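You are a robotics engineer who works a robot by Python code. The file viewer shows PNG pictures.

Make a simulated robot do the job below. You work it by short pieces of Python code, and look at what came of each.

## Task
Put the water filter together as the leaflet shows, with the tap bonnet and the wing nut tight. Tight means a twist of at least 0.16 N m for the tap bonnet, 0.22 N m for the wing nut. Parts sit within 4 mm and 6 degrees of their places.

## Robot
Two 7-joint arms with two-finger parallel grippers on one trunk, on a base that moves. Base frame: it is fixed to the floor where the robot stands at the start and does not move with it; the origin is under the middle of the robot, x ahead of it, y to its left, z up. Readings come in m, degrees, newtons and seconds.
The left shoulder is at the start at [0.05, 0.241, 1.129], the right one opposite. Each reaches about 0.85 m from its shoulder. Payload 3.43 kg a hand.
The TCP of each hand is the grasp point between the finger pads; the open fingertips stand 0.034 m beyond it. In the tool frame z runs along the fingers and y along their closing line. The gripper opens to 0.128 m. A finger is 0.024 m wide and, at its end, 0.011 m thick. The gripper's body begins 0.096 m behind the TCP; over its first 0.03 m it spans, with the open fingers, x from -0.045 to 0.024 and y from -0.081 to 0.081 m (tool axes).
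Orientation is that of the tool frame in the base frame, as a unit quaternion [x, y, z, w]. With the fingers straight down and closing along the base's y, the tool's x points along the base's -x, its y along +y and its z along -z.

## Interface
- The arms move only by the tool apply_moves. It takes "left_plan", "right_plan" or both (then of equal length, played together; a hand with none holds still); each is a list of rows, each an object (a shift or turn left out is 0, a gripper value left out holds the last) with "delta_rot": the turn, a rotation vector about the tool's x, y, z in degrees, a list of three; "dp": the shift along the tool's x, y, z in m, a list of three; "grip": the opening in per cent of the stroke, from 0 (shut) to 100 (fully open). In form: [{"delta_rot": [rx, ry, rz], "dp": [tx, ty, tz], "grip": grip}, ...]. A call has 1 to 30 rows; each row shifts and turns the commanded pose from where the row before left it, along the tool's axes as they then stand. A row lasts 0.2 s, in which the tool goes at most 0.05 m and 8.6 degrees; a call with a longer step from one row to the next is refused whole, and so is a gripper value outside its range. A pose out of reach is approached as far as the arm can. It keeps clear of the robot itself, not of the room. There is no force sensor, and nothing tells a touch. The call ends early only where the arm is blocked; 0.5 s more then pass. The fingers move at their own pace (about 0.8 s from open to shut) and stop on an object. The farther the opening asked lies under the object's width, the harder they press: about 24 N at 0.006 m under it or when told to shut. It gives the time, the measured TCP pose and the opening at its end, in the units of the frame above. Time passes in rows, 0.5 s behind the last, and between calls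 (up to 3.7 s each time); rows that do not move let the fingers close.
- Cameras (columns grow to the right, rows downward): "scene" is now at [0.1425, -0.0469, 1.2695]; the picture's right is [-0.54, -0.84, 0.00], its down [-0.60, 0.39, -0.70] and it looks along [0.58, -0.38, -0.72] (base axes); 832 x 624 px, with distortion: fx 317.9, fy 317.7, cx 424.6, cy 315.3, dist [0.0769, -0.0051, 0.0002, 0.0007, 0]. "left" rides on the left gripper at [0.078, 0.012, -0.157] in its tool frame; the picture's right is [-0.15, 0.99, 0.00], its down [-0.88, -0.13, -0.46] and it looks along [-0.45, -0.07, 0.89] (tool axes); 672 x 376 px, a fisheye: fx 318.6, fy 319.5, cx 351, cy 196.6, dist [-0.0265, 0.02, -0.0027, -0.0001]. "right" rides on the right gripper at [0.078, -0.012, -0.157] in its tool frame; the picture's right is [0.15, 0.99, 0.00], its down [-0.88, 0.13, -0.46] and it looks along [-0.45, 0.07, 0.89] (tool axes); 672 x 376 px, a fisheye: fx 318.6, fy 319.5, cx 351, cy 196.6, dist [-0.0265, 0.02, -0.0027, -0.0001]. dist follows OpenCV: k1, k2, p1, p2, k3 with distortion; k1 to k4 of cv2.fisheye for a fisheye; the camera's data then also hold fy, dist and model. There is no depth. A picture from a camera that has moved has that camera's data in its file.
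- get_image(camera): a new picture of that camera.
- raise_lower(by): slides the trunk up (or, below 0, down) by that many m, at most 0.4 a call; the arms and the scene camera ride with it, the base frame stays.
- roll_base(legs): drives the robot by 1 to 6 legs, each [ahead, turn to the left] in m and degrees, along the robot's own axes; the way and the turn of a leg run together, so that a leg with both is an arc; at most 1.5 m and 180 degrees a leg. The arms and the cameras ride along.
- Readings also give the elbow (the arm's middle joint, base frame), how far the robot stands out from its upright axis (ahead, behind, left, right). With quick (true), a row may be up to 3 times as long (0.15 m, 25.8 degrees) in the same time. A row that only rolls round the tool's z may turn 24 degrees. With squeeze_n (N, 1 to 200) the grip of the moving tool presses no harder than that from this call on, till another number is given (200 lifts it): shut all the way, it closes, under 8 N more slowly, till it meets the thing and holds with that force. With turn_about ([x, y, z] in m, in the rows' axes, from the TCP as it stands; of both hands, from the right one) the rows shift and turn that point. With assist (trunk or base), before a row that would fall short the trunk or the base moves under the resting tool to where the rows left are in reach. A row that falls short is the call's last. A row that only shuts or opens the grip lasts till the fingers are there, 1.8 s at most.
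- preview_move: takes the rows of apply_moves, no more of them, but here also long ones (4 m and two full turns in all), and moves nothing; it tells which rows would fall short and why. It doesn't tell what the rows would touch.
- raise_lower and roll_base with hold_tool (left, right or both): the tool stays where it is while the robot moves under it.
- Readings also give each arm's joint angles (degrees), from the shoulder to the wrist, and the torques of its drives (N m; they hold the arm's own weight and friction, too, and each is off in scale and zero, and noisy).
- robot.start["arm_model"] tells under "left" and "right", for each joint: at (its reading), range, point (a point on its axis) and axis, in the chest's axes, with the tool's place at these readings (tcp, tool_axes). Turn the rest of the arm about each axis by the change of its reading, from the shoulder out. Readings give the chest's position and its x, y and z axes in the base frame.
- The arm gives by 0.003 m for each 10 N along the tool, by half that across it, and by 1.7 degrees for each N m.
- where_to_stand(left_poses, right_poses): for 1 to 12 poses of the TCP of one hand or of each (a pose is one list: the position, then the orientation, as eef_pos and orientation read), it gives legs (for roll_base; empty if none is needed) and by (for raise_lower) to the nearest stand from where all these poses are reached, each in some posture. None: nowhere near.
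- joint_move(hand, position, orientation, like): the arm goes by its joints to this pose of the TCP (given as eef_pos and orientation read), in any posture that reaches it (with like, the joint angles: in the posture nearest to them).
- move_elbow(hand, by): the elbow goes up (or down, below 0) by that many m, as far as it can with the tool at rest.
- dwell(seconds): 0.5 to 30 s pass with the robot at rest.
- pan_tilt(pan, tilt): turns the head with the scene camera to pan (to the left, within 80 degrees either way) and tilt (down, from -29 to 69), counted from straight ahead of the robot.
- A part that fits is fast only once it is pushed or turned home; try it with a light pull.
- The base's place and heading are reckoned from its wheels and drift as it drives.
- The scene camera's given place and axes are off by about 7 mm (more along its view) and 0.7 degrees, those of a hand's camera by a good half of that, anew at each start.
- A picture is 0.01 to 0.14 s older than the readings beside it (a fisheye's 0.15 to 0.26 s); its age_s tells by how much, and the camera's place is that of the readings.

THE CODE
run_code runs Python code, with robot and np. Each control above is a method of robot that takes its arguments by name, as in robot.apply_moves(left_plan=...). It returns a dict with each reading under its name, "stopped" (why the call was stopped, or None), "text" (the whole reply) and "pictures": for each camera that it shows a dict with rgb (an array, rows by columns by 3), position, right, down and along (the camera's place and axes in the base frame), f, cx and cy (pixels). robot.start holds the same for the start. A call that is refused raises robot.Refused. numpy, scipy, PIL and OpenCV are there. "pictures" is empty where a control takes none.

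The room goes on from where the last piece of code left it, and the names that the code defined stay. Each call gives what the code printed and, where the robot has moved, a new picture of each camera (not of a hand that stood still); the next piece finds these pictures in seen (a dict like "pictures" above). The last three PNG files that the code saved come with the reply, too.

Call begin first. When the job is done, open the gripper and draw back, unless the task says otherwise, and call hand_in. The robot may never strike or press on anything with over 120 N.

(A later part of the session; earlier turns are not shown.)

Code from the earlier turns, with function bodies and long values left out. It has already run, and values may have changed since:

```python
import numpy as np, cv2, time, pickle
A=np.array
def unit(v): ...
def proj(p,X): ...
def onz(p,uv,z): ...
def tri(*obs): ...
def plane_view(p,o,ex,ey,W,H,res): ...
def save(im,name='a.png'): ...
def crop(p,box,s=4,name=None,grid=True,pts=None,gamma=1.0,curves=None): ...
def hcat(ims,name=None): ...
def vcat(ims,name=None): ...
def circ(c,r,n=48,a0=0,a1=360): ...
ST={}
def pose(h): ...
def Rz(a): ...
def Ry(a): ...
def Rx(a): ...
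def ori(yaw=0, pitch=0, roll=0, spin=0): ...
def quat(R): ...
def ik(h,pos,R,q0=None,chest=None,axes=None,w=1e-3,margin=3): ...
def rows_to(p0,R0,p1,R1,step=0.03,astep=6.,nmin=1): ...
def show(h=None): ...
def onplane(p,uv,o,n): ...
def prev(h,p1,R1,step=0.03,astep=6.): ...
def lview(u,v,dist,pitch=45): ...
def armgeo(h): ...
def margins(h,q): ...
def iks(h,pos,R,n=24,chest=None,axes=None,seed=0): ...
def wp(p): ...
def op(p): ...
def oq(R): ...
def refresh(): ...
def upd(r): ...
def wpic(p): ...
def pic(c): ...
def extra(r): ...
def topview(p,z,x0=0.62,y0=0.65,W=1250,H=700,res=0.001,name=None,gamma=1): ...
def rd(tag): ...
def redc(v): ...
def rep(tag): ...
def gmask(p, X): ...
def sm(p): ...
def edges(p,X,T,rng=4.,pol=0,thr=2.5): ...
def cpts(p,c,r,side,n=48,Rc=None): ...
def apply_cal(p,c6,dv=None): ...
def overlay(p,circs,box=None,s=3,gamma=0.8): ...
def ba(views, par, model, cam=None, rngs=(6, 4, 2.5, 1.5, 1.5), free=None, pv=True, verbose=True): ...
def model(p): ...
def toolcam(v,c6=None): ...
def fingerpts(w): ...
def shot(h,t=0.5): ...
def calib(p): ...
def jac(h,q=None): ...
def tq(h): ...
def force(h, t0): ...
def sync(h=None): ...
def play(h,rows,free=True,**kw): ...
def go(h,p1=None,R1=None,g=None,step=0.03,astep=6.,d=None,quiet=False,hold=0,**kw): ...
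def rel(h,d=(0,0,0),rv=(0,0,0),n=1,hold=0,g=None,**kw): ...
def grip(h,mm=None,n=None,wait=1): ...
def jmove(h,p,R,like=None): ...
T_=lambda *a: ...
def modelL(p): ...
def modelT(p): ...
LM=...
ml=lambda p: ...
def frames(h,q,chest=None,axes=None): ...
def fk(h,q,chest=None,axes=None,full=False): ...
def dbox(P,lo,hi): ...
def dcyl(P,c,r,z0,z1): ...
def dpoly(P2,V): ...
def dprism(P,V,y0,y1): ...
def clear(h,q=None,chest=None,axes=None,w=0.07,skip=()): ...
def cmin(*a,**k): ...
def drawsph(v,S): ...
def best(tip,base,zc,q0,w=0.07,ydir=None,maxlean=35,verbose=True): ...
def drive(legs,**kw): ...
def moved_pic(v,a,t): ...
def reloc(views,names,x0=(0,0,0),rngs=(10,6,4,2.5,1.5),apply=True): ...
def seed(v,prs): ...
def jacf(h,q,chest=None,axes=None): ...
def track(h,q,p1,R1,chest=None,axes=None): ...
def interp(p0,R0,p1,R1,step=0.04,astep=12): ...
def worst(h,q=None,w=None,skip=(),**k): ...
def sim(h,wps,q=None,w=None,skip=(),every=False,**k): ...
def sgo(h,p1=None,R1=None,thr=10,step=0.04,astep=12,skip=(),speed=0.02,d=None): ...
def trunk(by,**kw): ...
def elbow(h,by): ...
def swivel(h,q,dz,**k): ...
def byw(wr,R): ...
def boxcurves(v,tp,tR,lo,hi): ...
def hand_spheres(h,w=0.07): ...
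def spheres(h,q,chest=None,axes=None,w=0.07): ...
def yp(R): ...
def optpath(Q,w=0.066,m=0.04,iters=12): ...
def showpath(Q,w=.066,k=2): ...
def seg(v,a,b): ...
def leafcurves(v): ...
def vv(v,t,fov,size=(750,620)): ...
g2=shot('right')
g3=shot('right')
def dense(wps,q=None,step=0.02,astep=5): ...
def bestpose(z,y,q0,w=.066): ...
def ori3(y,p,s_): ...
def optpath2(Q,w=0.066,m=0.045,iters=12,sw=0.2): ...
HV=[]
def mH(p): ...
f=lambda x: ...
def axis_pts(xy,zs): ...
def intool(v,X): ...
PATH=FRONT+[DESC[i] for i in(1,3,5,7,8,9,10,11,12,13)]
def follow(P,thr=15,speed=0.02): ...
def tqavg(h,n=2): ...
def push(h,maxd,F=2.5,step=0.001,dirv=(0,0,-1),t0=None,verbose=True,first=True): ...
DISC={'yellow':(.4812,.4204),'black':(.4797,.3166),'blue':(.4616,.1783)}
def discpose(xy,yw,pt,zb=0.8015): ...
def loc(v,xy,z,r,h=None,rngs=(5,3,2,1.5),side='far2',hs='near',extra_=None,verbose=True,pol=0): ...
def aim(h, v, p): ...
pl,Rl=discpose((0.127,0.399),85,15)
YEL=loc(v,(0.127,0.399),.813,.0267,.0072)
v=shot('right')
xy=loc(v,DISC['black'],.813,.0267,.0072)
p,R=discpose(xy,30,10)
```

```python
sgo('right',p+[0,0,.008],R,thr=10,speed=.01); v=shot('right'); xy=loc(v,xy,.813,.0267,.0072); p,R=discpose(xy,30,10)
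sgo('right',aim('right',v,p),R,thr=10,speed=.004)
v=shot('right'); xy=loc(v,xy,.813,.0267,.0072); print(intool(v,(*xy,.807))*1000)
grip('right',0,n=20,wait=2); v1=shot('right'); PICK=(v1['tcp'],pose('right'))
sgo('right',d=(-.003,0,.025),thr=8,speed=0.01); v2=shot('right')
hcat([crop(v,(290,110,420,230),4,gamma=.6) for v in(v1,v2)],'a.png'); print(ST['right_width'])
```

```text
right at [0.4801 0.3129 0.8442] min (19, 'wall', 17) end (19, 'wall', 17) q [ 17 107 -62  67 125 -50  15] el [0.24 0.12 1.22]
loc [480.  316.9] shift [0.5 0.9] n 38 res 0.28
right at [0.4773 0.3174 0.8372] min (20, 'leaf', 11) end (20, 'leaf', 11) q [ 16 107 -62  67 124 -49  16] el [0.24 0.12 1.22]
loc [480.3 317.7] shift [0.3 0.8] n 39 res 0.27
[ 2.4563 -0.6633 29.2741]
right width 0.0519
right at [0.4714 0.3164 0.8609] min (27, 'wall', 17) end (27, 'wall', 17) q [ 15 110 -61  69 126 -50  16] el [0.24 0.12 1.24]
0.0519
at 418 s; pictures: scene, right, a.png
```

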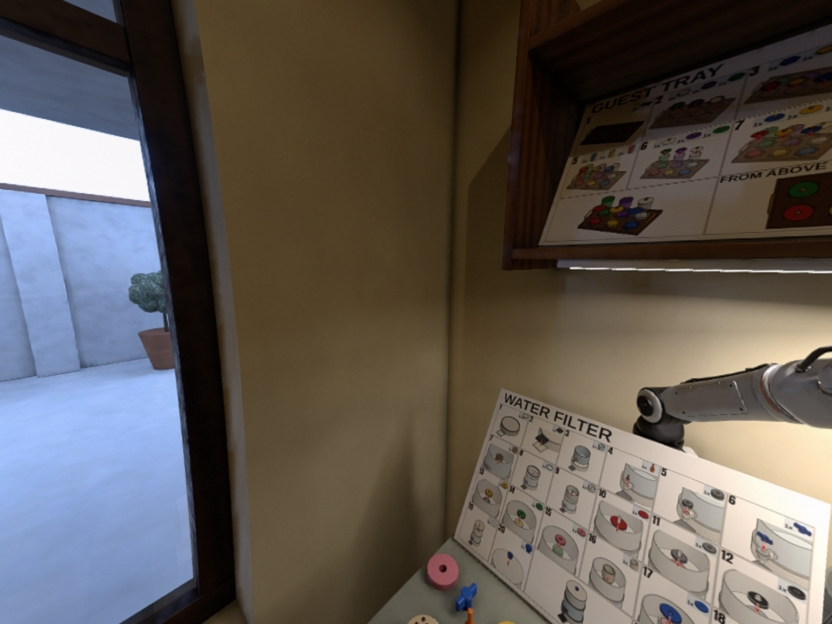

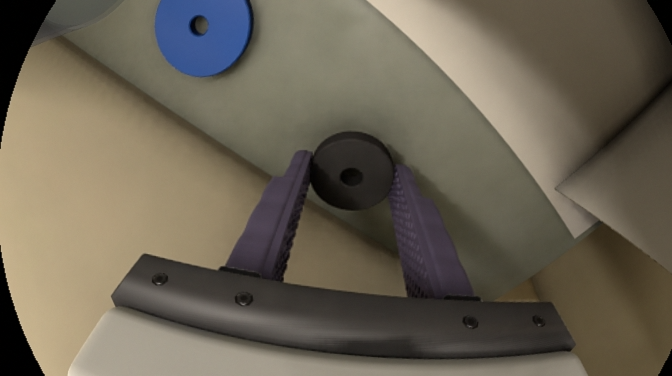

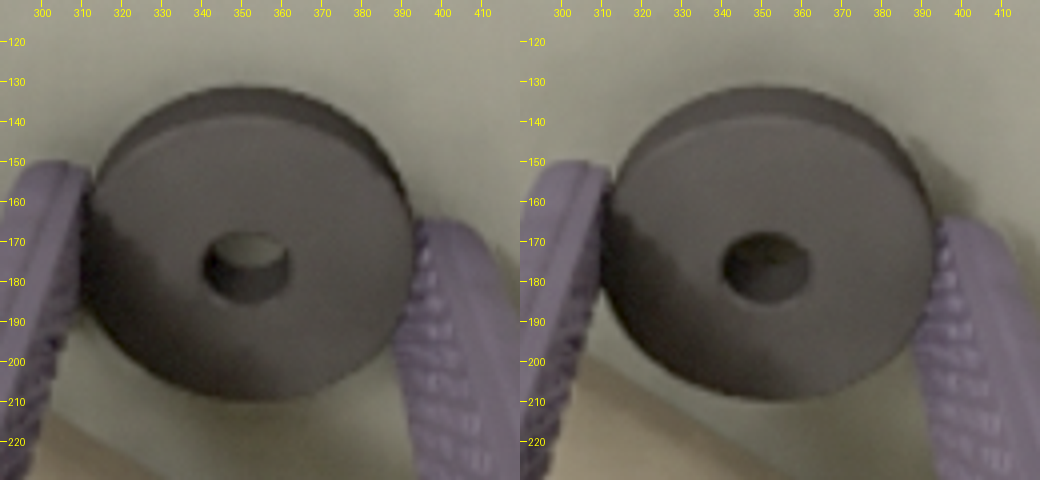

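```python
sgo('right',(.46,.315,.878),ori(42,7),thr=12,speed=.012); sgo('right',*PATH[-2],thr=12); elbow('right',1.19-ST['right_elbow'][2])
follow(PATH[-3::-1])
pl,Rl=discpose(YEL,85,10,zb=.8015+.012)
sgo('right',pl+[0,0,.065],Rl); sgo('right',pl+[0,0,.007],Rl,speed=.012)
push('right',0.011,F=2); rel('right',(0,0,.001),hold=1,free=False)
grip('right',66); go('right',d=(0,0,.06),step=.012); v=shot('right')
BLK=loc(v,YEL,.825,.0267,.0072)
```

```text
right at [0.4601 0.3143 0.8778] min (25, 'wall', 17) end (25, 'wall', 17) q [ 19 111 -61  70 126 -56   3] el [0.24 0.11 1.24]
right at [0.44   0.3205 0.8986] min (24, 'leaf', 47) end (24, 'leaf', 47) q [ 19 110 -55  65 127 -68  -5] el [0.24 0.12 1.23]
elbow [0.2446 0.0978 1.1957] None [] [ 46 105 -66  66 111 -76   0] (23, 'leaf', 47)
["(29, 'wall', 18)", "(31, 'wall', 9)", "(35, 'wall', 18)", "(39, 'leaf', 39)", "(45, 'wall', 17)", "(43, 'shelf', 9)", "(42, 'leaf', 47)", "(42, 'leaf', 47)", "(43, 'shelf', 9)", "(48, 'shelf', 9)", "(51, 'leaf', 53)", "(72, 'shelf', 8)"]
right at [0.1293 0.469  1.0006] min (72, 'shelf', 8) end (74, 'leaf', 6) q [ 47  93 -31 125  87 -89  48] el [0.25 0.14 1.16]

right at [0.127  0.3966 0.9133] min (56, 'sleeve', 58) end (56, 'sleeve', 58) q [ 41 109 -50 132  91 -67  33] el [0.23 0.09 1.22]
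right at [0.1323 0.398  0.857 ] min (39, 'leaf', 53) end (39, 'leaf', 53) q [ 36 106 -57 130  81 -59  36] el [0.24 0.1  1.2 ]
push True 854.3:854.2/[ 0.1  0.2 -0.3] 853.3:851.5/[-0.1  0.6 -1.7] 852.3:850.1/[ 0.1 -0.8  1.8] 851.3:851.1/[-0.8 -0.2 -2.3]
right width 0.0662
right at [0.1286 0.3963 0.909 ] err [-1.6 -1.4 -3.3] [ 0.2 -0.3  0.2] w 0.0662 q [ 42 109 -51 132  90 -67  33]
loc [128.7 401. ] shift [-0.8  1.3] n 39 res 0.29
at 453 s; pictures: scene, right
```

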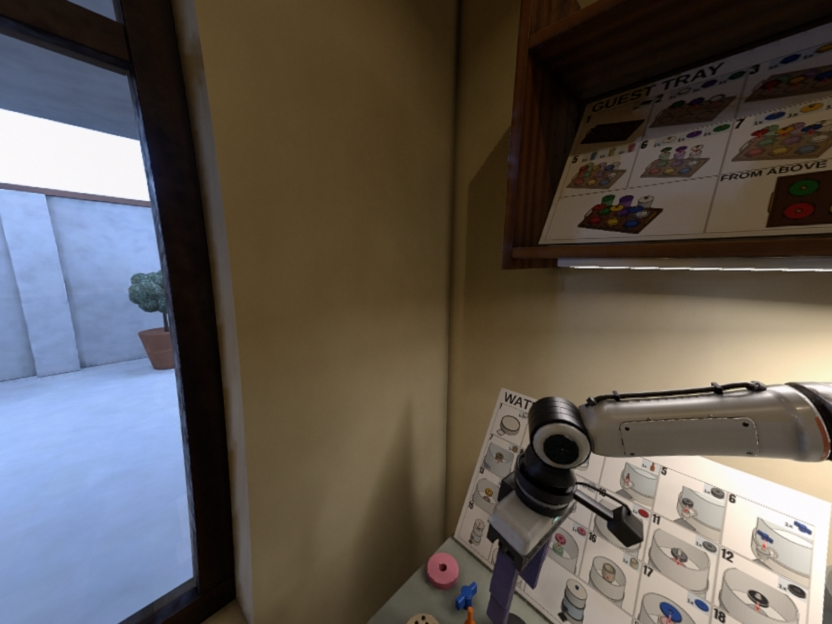

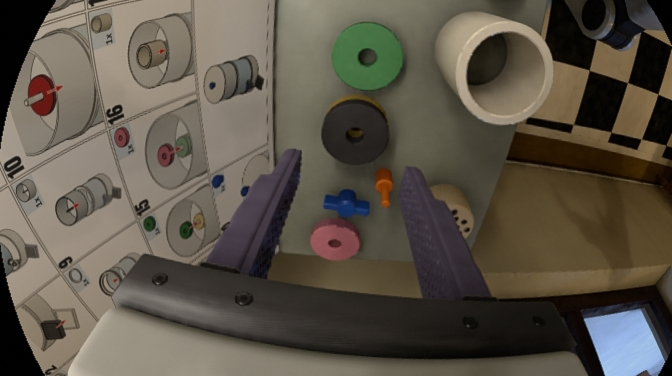

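```python
sgo('right',*PATH[0]); 
if abs(ST['right_elbow'][2]-1.155)>0.012: elbow('right',1.15-ST['right_elbow'][2])
grip('right',70); follow(PATH[1:-1])
elbow('right',1.22-ST['right_elbow'][2])
p,R=discpose(DISC['blue'],55,8,zb=.8005)
sim('right',[((.45,.25,.885),ori(54,6)),(p+[0,0,.03],R),(p,R)],w=.086)
```

```text
right at [0.1308 0.4679 0.9985] min (68, 'shelf', 8) end (77, 'leaf', 6) q [ 46  94 -31 125  87 -88  48] el [0.25 0.14 1.17]
elbow [0.2511 0.1428 1.1498] None [] [ 85  92 -69 125  86 -91  48] (68, 'leaf', 6)
right width 0.0698
["(69, 'leaf', 6)", "(46, 'leaf', 53)", "(44, 'shelf', 9)", "(42, 'shelf', 9)", "(40, 'wall', 53)", "(39, 'wall', 53)", "(39, 'wall', 17)", "(38, 'wall', 17)", "(31, 'wall', 18)", "(32, 'wall', 9)", "(29, 'leaf', 47)", "(26, 'leaf', 47)"]
right at [0.4398 0.318  0.9006] min (26, 'leaf', 47) end (26, 'leaf', 47) q [ 76 103 -82  65  98 -85   2] el [0.25 0.09 1.16]

elbow [0.2419 0.1057 1.2149] None [] [ 32 107 -59  65 118 -73  -2] (24, 'leaf', 47)
sim [0.45  0.25  0.885] min (25, 'leaf', 47) end (26, 'wall', 17) err 0 [ 39. 118. -79.  76. 125. -57. -13.] el [0.22 0.06 1.25]
sim [0.461 0.177 0.866] min (17, 'wall', 17) end (17, 'wall', 17) err 0 [ 47. 122. -94.  76. 130. -51. -26.] el [0.21 0.03 1.25]
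sim [0.461 0.177 0.836] min (17, 'wall', 17) end (17, 'wall', 17) err 0 [ 49. 119. -99.  75. 131. -48. -27.] el [0.22 0.03 1.23]
at 479 s; pictures: scene, right
```

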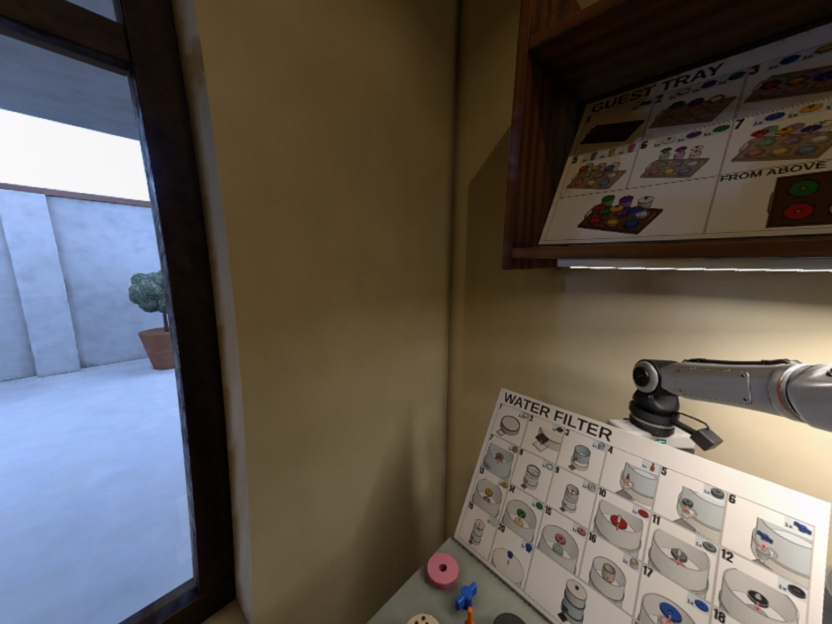

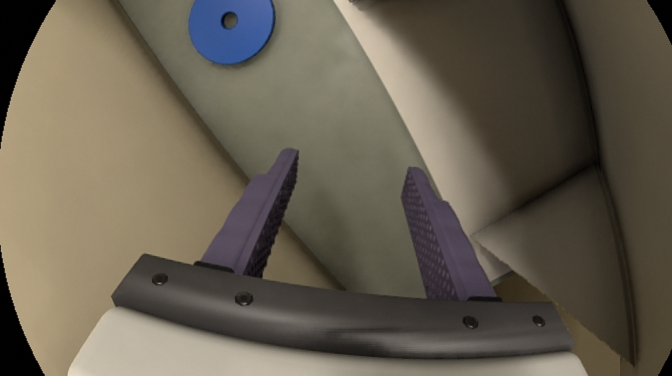

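```python
grip('right',86)
sgo('right',(.45,.25,.885),ori(54,6),thr=12,speed=.012); va=shot('right')
loc(va,LM['clear'][0],.91,.0947,side='all')
sgo('right',p+[0,0,.03],R,thr=12,speed=.012); v=shot('right')
pB=dict(x=.4616,y=.1783,z=.809,r=.036,h=.0068)
pB,_,vs=ba([va,v]+HV,pB,lambda p:[((p['x'],p['y'],p['z']),p['r'],'far2'),((p['x'],p['y'],p['z']),p['h'],'near'),((p['x'],p['y'],.802),p['r'],'near2')],rngs=(3,2,1.5))
xy=loc(v,DISC['blue'],.809,.036,.0068); overlay(v,[((*xy,.809),.036),((*xy,.801),.036)],(280,70,430,210),5).save('a.png')
```

```text
right width 0.086
right at [0.4506 0.2485 0.8835] min (26, 'leaf', 47) end (27, 'wall', 17) q [ 40 118 -79  76 124 -57 -13] el [0.22 0.06 1.24]
loc [437.2  23.1] shift [0.4 0.6] n 9 res 0.18
right at [0.4604 0.1762 0.8654] min (17, 'wall', 17) end (17, 'wall', 17) q [ 49 122 -94  76 129 -52 -25] el [0.21 0.02 1.24]
x=461.2(0.3) y=178.6(0.3) z=809.1(0.9) r=35.9(0.2) h=7.2(0.1)
resid {0: (131, 0.11), 1: (56, 0.15), 2: (65, 0.1)}
view noise [0.08 0.4  0.17] [0.01 0.   0.  ]
loc [461.  178.2] shift [-0.6 -0.1] n 51 res 0.10
at 485 s; pictures: scene, right, a.png
```

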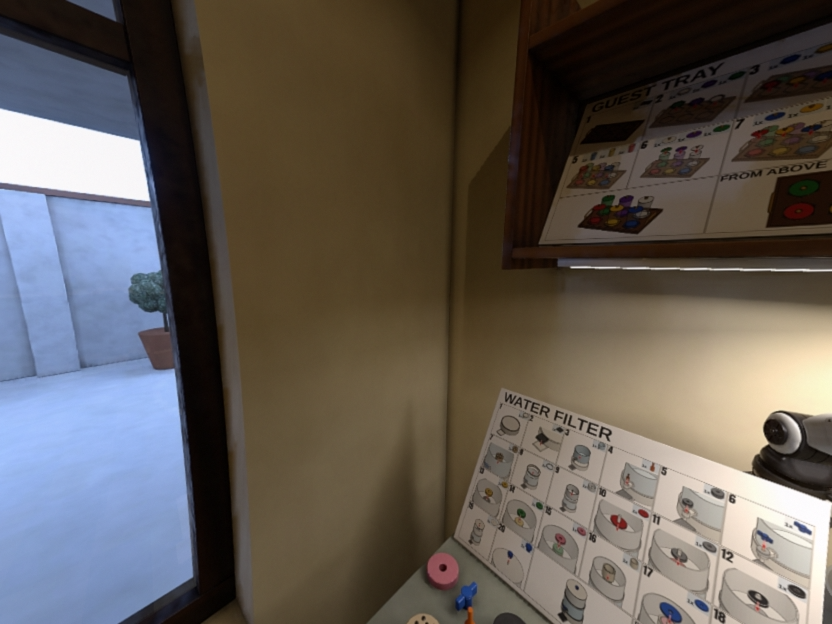

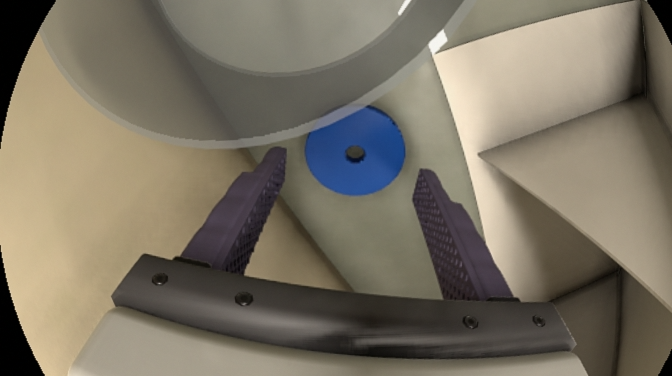

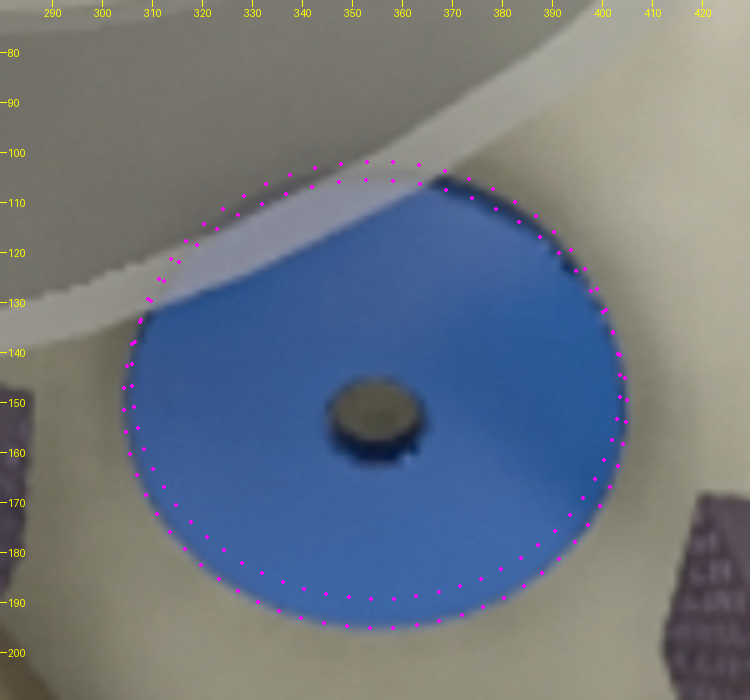

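```python
p,R=discpose(xy,55,8,zb=.8005)
sgo('right',p+[0,0,.006],R,thr=10,speed=.01); v=shot('right'); xy=loc(v,xy,.809,.036,.007); p,R=discpose(xy,55,8,zb=.8005)
sgo('right',aim('right',v,p),R,thr=10,speed=.003)
v=shot('right'); xy=loc(v,xy,.809,.036,.007); print(intool(v,(*xy,.805))*1000)
grip('right',0,n=20,wait=2); v1=shot('right'); PICK=(v1['tcp'],pose('right'))
sgo('right',d=(-.002,0,.03),thr=8,speed=0.01); v2=shot('right')
hcat([crop(v,(280,110,430,230),4,gamma=.8) for v in(v1,v2)],'a.png'); print(ST['right_width'])
```

```text
right at [0.4613 0.1785 0.8396] min (17, 'wall', 17) end (17, 'wall', 17) q [ 50 120 -98  75 129 -49 -26] el [0.21 0.03 1.23]
loc [461.5 179. ] shift [0.5 0.9] n 51 res 0.10
right at [0.4603 0.1773 0.8354] min (19, 'wall', 17) end (19, 'wall', 17) q [ 50 120 -99  76 129 -48 -25] el [0.22 0.03 1.23]
loc [461.1 179.2] shift [-0.4  0.1] n 51 res 0.14
[ 2.2497  0.0215 31.4802]
right width 0.0696
right at [0.4572 0.1766 0.8665] min (20, 'wall', 17) end (20, 'wall', 17) q [ 47 123 -94  77 130 -51 -25] el [0.21 0.02 1.24]
0.0696
at 492 s; pictures: scene, right, a.png
```

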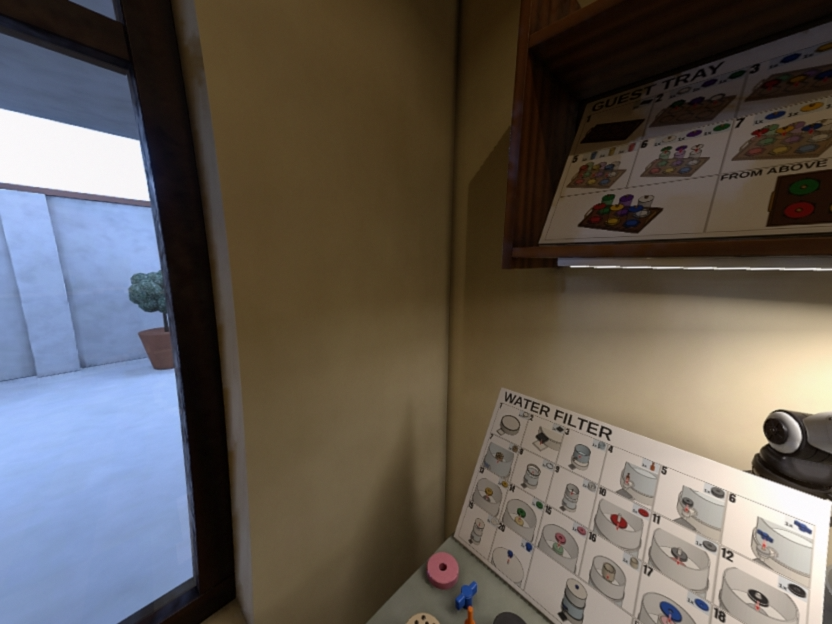

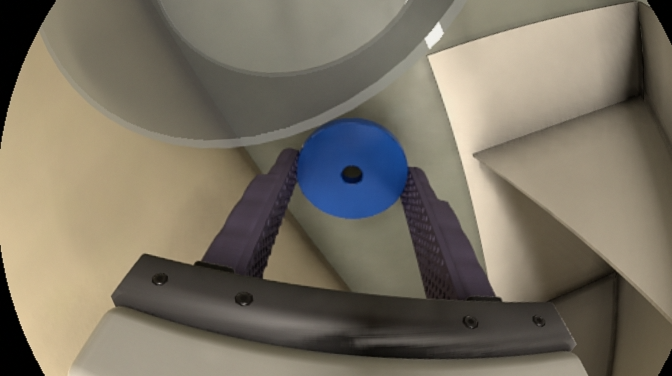

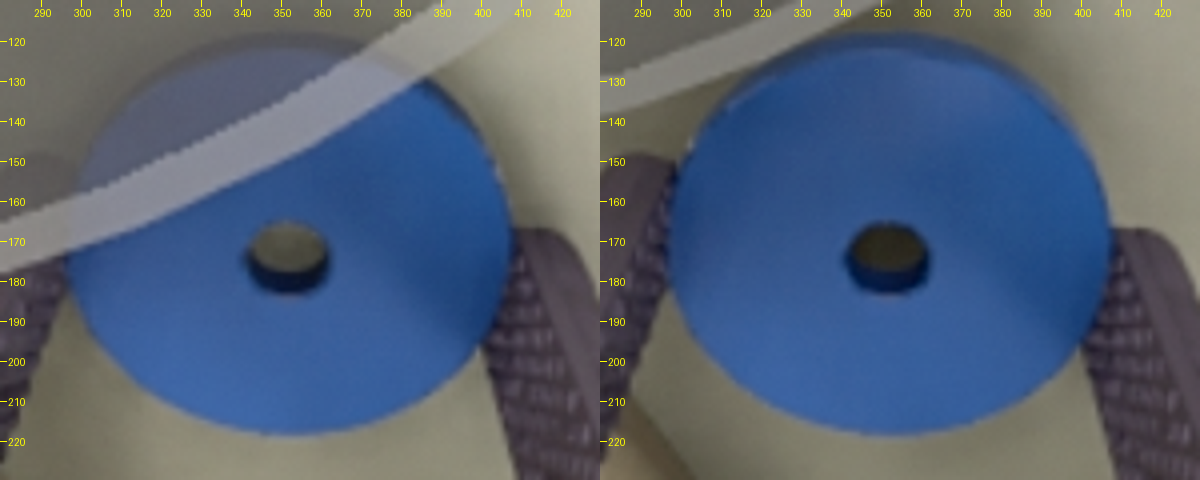

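```python
sgo('right',(.45,.25,.885),ori(54,6),thr=12,speed=.012); sgo('right',*PATH[-2],thr=12); elbow('right',1.19-ST['right_elbow'][2])
follow(PATH[-3::-1])
sgo('right',(0.075,0.43,1.0),ori(75,8)); print(ST['right_width'],ST['stands out'],ST['base'])
```

```text
right at [0.4503 0.25   0.8844] min (24, 'wall', 17) end (25, 'wall', 17) q [ 39 118 -79  76 124 -58 -13] el [0.22 0.06 1.24]
right at [0.4415 0.318  0.8975] min (26, 'leaf', 47) end (26, 'leaf', 47) q [ 32 107 -60  65 118 -72  -2] el [0.24 0.1  1.21]
elbow [0.2421 0.0972 1.1934] None [] [ 46 105 -66  65 111 -76   0] (26, 'leaf', 47)
["(30, 'leaf', 40)", "(32, 'wall', 9)", "(35, 'wall', 18)", "(38, 'wall', 17)", "(41, 'wall', 17)", "(40, 'wall', 53)", "(39, 'shelf', 9)", "(37, 'shelf', 9)", "(41, 'shelf', 9)", "(44, 'shelf', 9)", "(44, 'leaf', 53)", "(69, 'shelf', 8)"]
right at [0.1288 0.472  0.9988] min (69, 'shelf', 8) end (74, 'leaf', 6) q [ 48  93 -33 124  87 -90  48] el [0.25 0.14 1.17]

right at [0.0749 0.4308 0.9994] min (64, 'leaf', 6) end (64, 'leaf', 6) q [  51   83  -30  129   93 -105   57] el [0.25 0.18 1.13]
0.0696 [0.376, 0.28, 0.614, 0.614] [-0.3034  0.0948 89.0201]
at 517 s; pictures: scene, right
```

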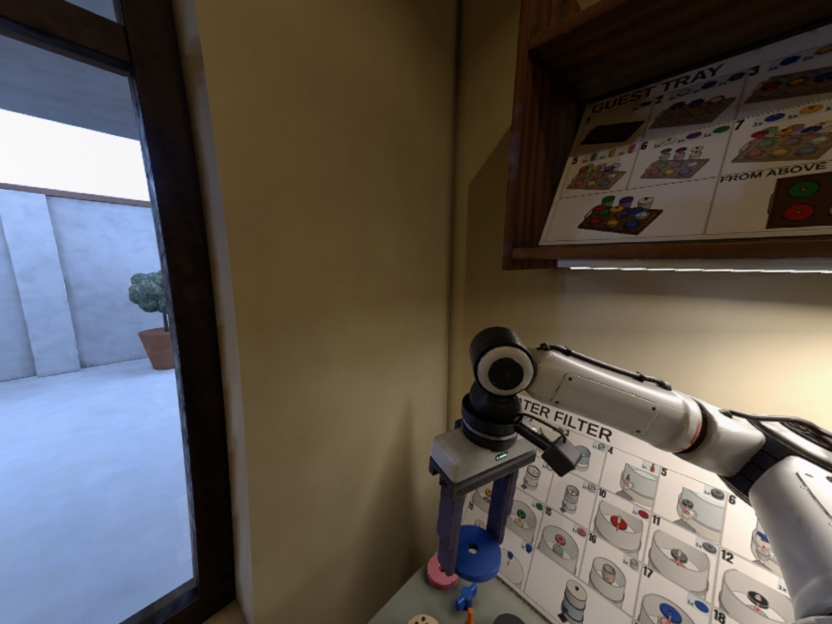

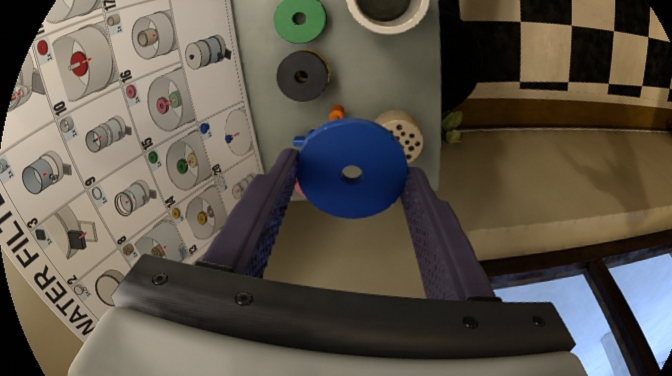

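```python
drive([[-0.095,0]])
r=drive([[0,-45]])
if not r['stopped']: r=drive([[0,-ST['base'][2]-1.0]])
upd(robot.pan_tilt(pan=0,tilt=45)); trunk(0.06); s7=pic('scene')
names=['red','grey','lid','green','pink','sleeve','stones','stand','clear','tank']
overlay(s7,[LM[k] for k in names],(20,200,820,560),2).save('a.png')
```

```text
base [-0.3061  0.003  88.8201] dt 1.3 None [] [0.376, 0.28, 0.614, 0.614]
base [-0.3037  0.001  45.3201] dt 2.7 None [] [0.377, 0.28, 0.613, 0.614]
base [-0.305   0.0028 -1.1799] dt 2.6 None [] [0.377, 0.28, 0.614, 0.614]
chest [-0.3061  0.0017  1.205 ] None []
at 527 s; pictures: scene, right, left, a.png
```

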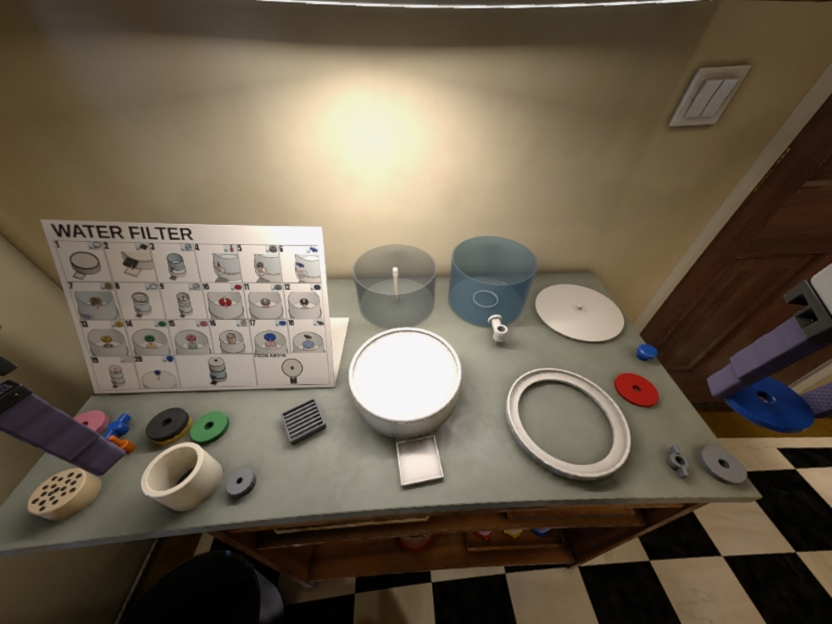

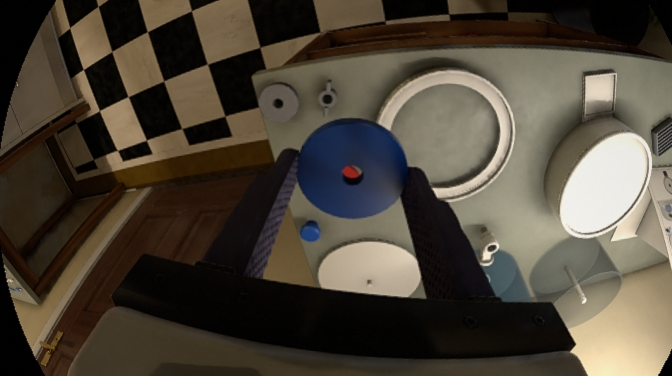

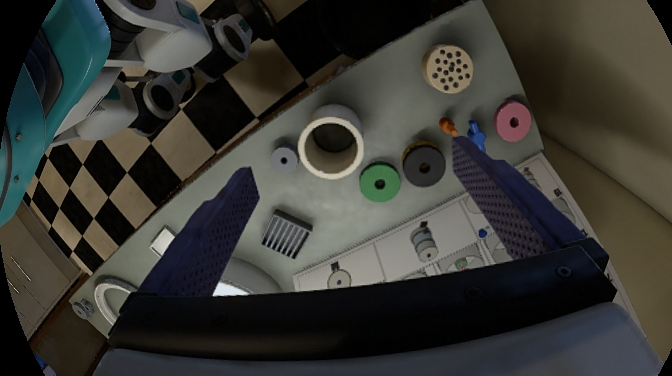

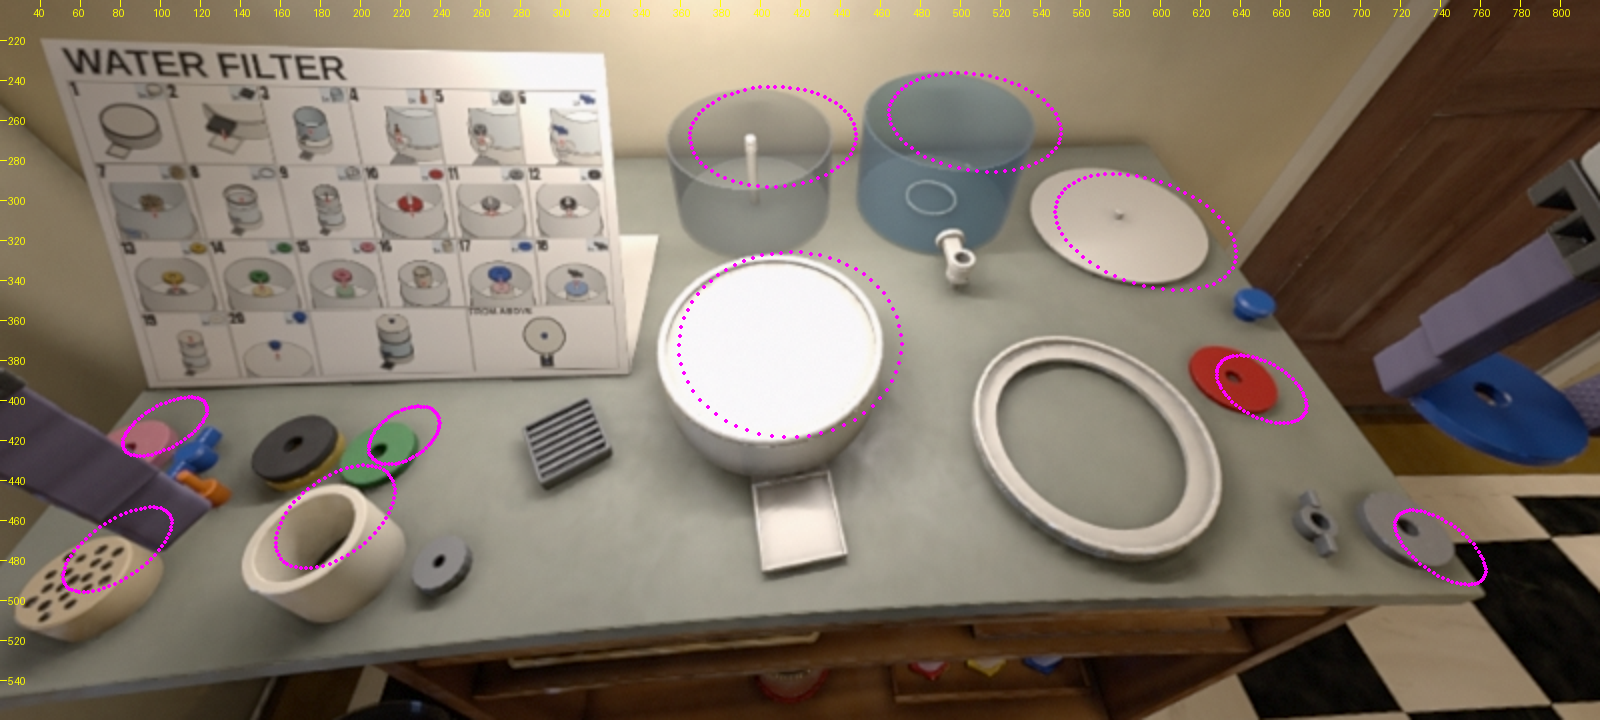

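```python
x0=seed(s7,dict(red=(636.5,388),grey=(723.5,463),green=(209,425),lid=(579.5,311),bonnet=(238.5,480)))
reloc([s7],['red','grey','lid','green','sleeve','stand','clear','tank'],x0,rngs=(3,2,1.5)); print(ST['base'])
drive([[0,-ST['base'][2]],[-0.291-ST['base'][0],0]])
s7=pic('scene'); reloc([s7],['red','grey','lid','green','sleeve','stand','clear','tank'],rngs=(6,4,3,2,1.5))
vl,vr=shot('left'),pic('right')
vs=reloc([vl,vr],['grey','lid','green','pink','sleeve','stones','stand','bonnet'],rngs=(3,2,1.5)); print(ST['base'])
hcat([overlay(v,[LM[k] for k in names],(200,20,672,300),2) for v in vs]).resize((1510,448)).save('a.png')
```

```text
seed [ -1.8123   2.4011 -12.448 ] [ 0.6  0.4 -0.1  0.4 -0.6 -0.2 -1.  -0.8  0.7 -0. ]
reloc yaw -1.94 dx 2.0 dy -12.3 [('red', 23, 0.57), ('grey', 20, 0.4), ('lid', 25, 0.27), ('green', 23, 0.1), ('sleeve', 23, 0.07), ('stand', 26, 0.16), ('clear', 25, 0.19), ('tank', 24, 0.21)]
[-0.3027  0.0008 -3.1172]
base [-0.2941 -0.0007  0.1828] dt 1.5 None [] [0.377, 0.28, 0.614, 0.614]
reloc yaw 0.09 dx 0.0 dy 0.4 [('red', 23, 0.5), ('grey', 22, 0.42), ('lid', 25, 0.32), ('green', 23, 0.1), ('sleeve', 23, 0.06), ('stand', 27, 0.2), ('clear', 25, 0.21), ('tank', 24, 0.32)]
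reloc yaw -0.19 dx 0.1 dy 0.6 [('green', 23, 0.17), ('pink', 15, 0.23), ('sleeve', 25, 0.29), ('stones', 23, 0.14), ('bonnet', 15, 0.55), ('grey', 22, 0.38), ('stand', 26, 0.28)]
[-0.294   0.0008  0.0782]
at 529 s; pictures: scene, right, left, a.png
```

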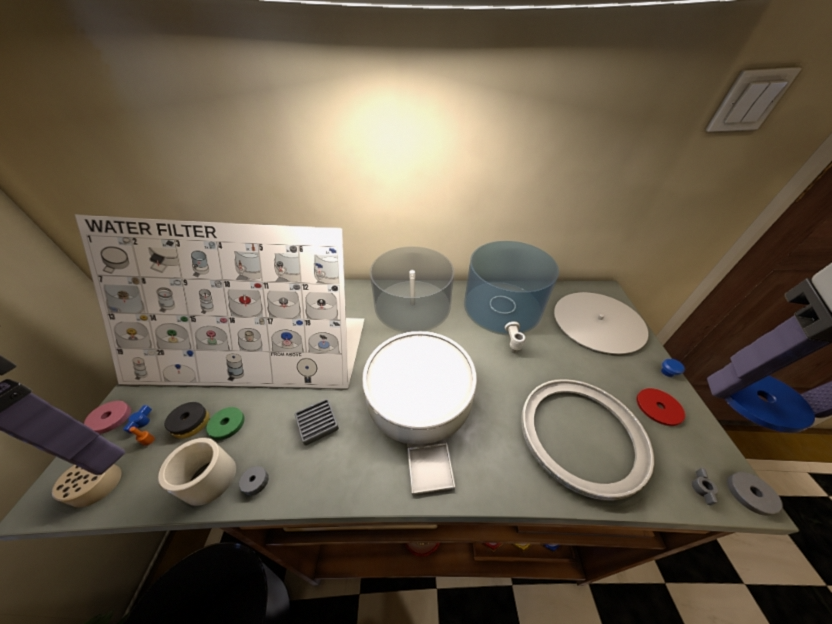

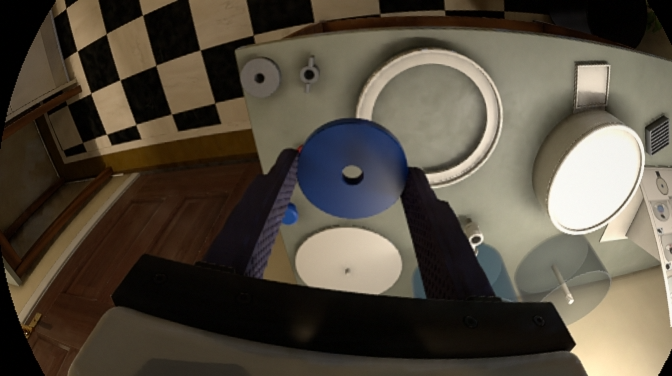

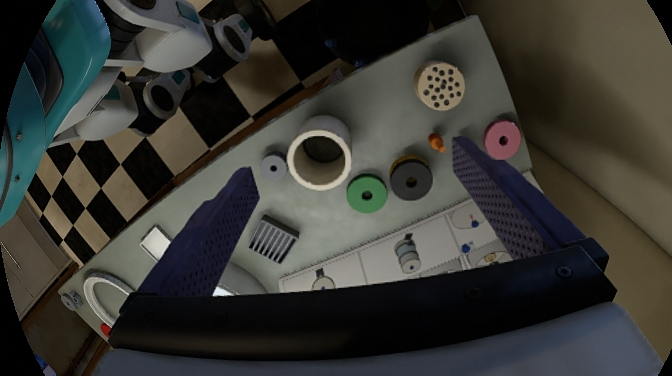

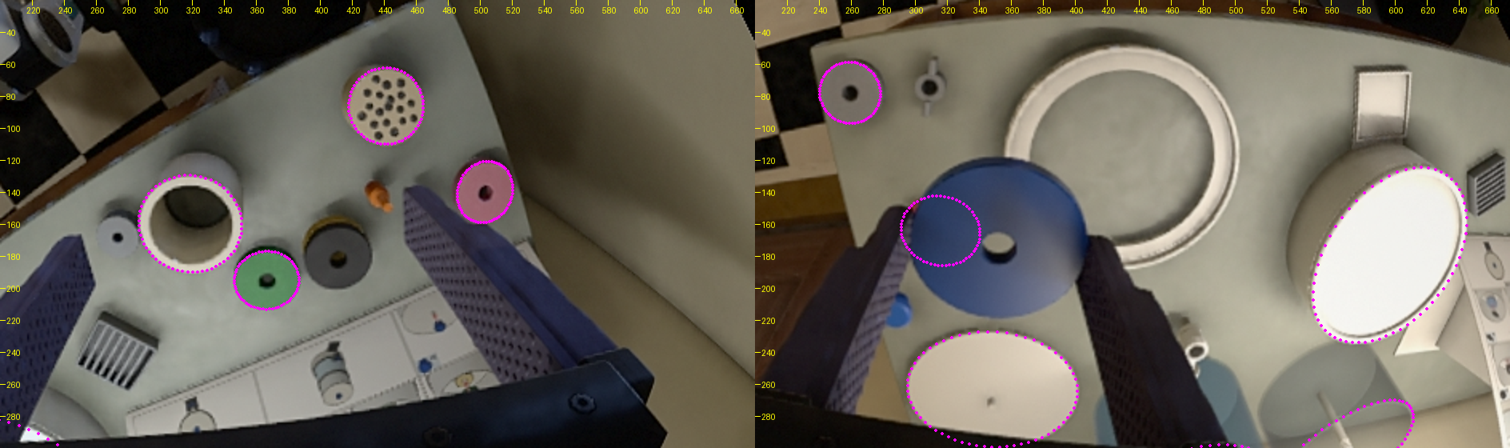

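```python
pl,Rl=discpose((0.05,-0.125),50,8,zb=.8005)
sgo('right',pl+[0,0,.10],Rl,step=.08,astep=25); sgo('right',pl+[0,0,.007],Rl,speed=.015,step=.1)
push('right',0.011,F=2.5); rel('right',(0,0,.001),hold=1,free=False)
grip('right',86); go('right',d=(0,0,.08),step=.015); v=shot('right')
BLU=loc(v,(0.05,-0.125),.809,.036,.007)
go('right',(0.07,-0.03,0.93),ori(30,5),g=128); TV=[shot('right')]
go('right',(0.06,-0.02,0.92),ori(70,0)); TV.append(shot('right'))
go('right',(0.08,-0.3,1.0),ori(0,0))
go('left',(0.12,0.19,0.92),ori(-10,5)); GV=[shot('left')]
hcat([topview(TV[0],.808,.14,.06,700,700,.0002),topview(GV[0],.812,.2,.25,700,700,.0002)],'a.png')
```

```text
right at [ 0.0493 -0.1246  0.9362] min (82, 'stand', 53) end (82, 'stand', 53) q [  56   41  -62  131   69 -102   30] el [-0.04 -0.43  1.08]
right at [ 0.0469 -0.13    0.8443] min (74, 'stand', 53) end (74, 'stand', 53) q [ 46  43 -70 126  54 -91  25] el [-0.07 -0.44  1.05]
push True 840.3:840.5/[ 0.1  0.  -0.1] 839.3:838.8/[0.  0.  0.1] 838.3:838.2/[-0.7 -0.7  2.3] 837.3:836.7/[-0.   0.6 -0.3] 836.3:836.3/[-0.3 -0.2  0.4] 835.3:836.2/[-0.2 -0.5 -1.2] 834.3:836.2/[ 0.1 -0.1 -2.9]
right width 0.0859
right at [ 0.0478 -0.1266  0.9154] err [-0.7  0.5  0.1] [-0.1  0.1 -0. ] w 0.0859 q [  54   42  -65  131   66 -100   29]
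loc [  48.6 -125.3] shift [-1.4 -0.3] n 50 res 0.20
right at [ 0.0689 -0.0277  0.9299] err [-1.1  2.3 -0.1] [-0.   0.1 -0.2] w 0.1278 q [  68   21  -76  116   69 -101   60]
right at [ 0.0587 -0.0192  0.9198] err [-1.3  0.8 -0.2] [-0.1 -0.1  0.1] w 0.1278 q [  71   18  -80  112   74 -100   21]
right at [ 0.0815 -0.3006  1.0016] err [ 1.5 -0.6  1.6] [ 0.   0.  -0.2] w 0.1278 q [  70   68  -61  122   89 -103   52]
left at [0.1193 0.1903 0.9214] err [-0.7  0.3  1.4] [ 0. -0.  0.] w 0.128 q [ 63  48 -68 118  71 -96  56]
at 554 s; pictures: scene, right, left, a.png
```

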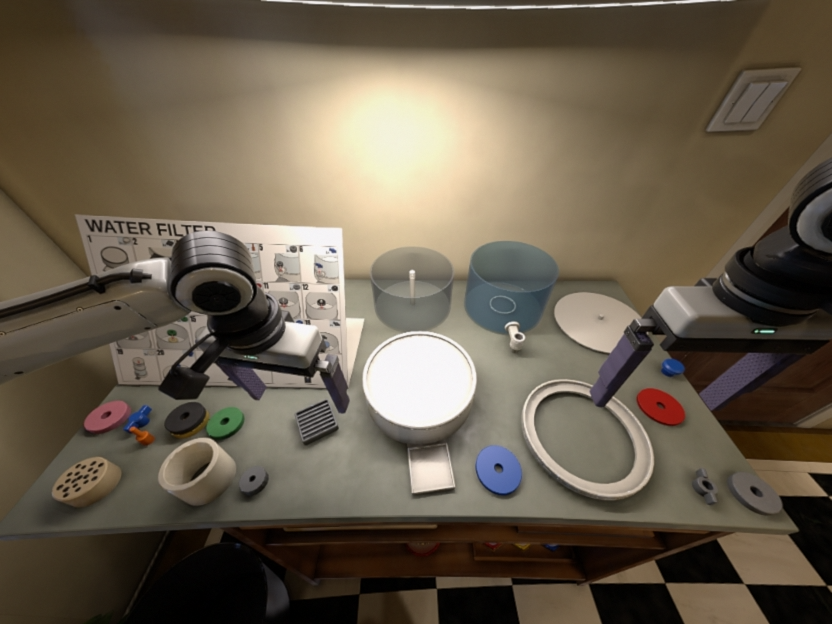

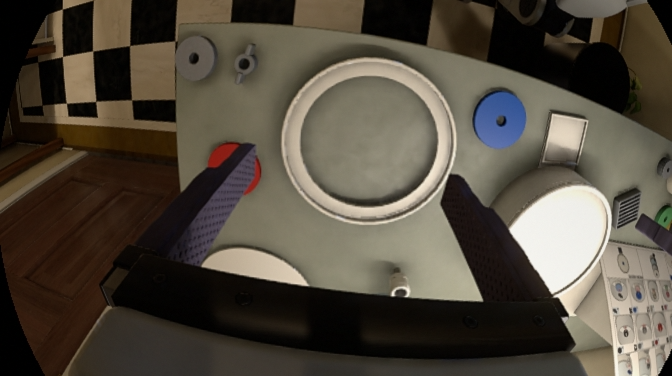

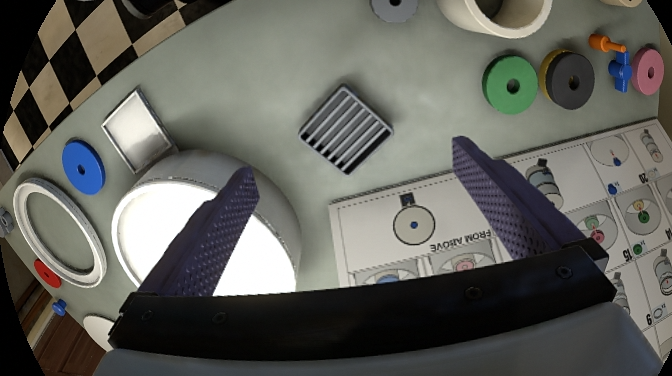

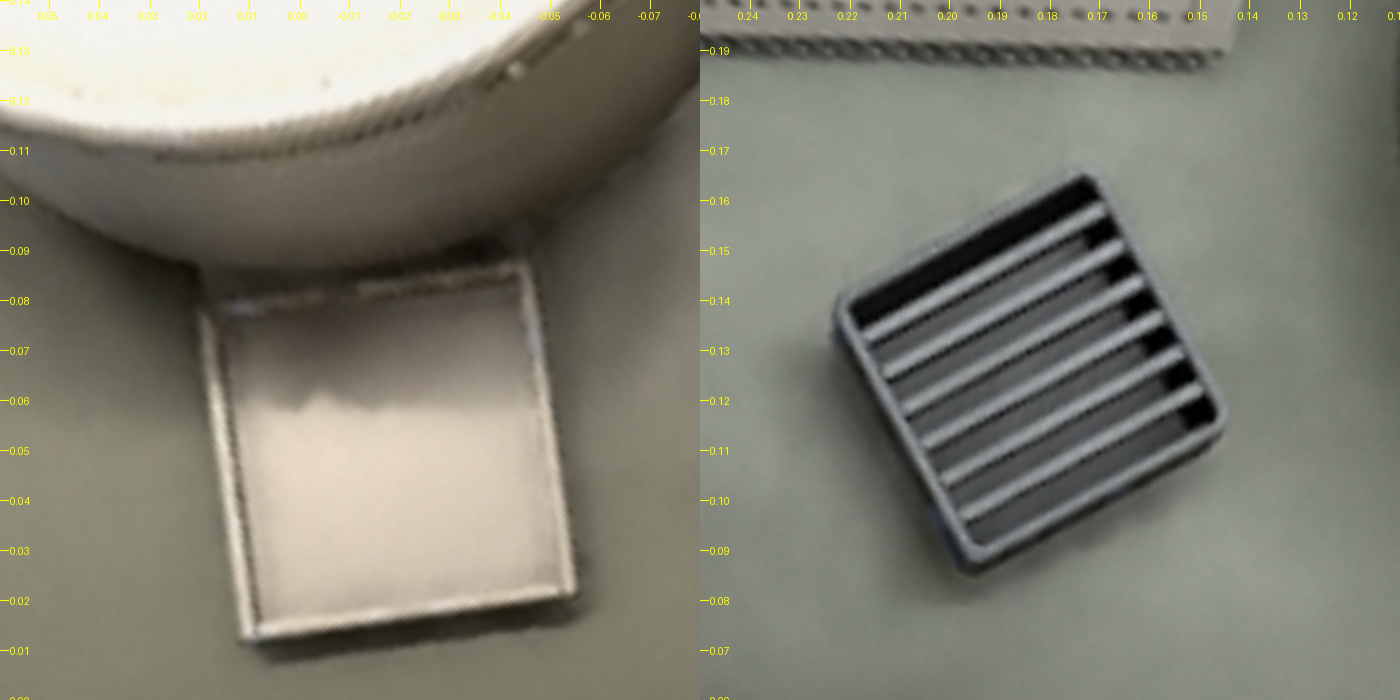

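```python
LO=A([.205,.563,.801]); LX=unit([-.022,-1,0]); LY=unit([.5,-.011,.866])
def panel(v,u,w,du=0.08,dv=0.07,res=0.00015,gamma=1.0):
    im=plane_view(v,LO+LX*(u-du/2)+LY*(w+dv/2),LX,-LY,int(du/res),int(dv/res),res).astype(float)
    lo,hi=np.percentile(im,0.5),np.percentile(im,95); return (255*np.clip((im-lo)/(hi-lo),0,1)**gamma).astype(np.uint8)
go('left',(0.165,0.215,0.885),ori(0,20)); g5=shot('left')
vcat([hcat([panel(g3,.115,.235,gamma=.5),panel(g2,.115,.235,gamma=.5),panel(g2,.18,.235,gamma=.7)]),hcat([panel(g5,.345,.04,gamma=.6),panel(g5,.21,.04,gamma=.7),panel(g2,.045,.17)])],'a.png')
```

```text
left at [0.1643 0.2149 0.8847] err [-0.7 -0.1 -0.3] [ 0.1  0.  -0.2] w 0.128 q [ 56  52 -70 120  51 -84  64]
at 555 s; pictures: scene, left, a.png
```

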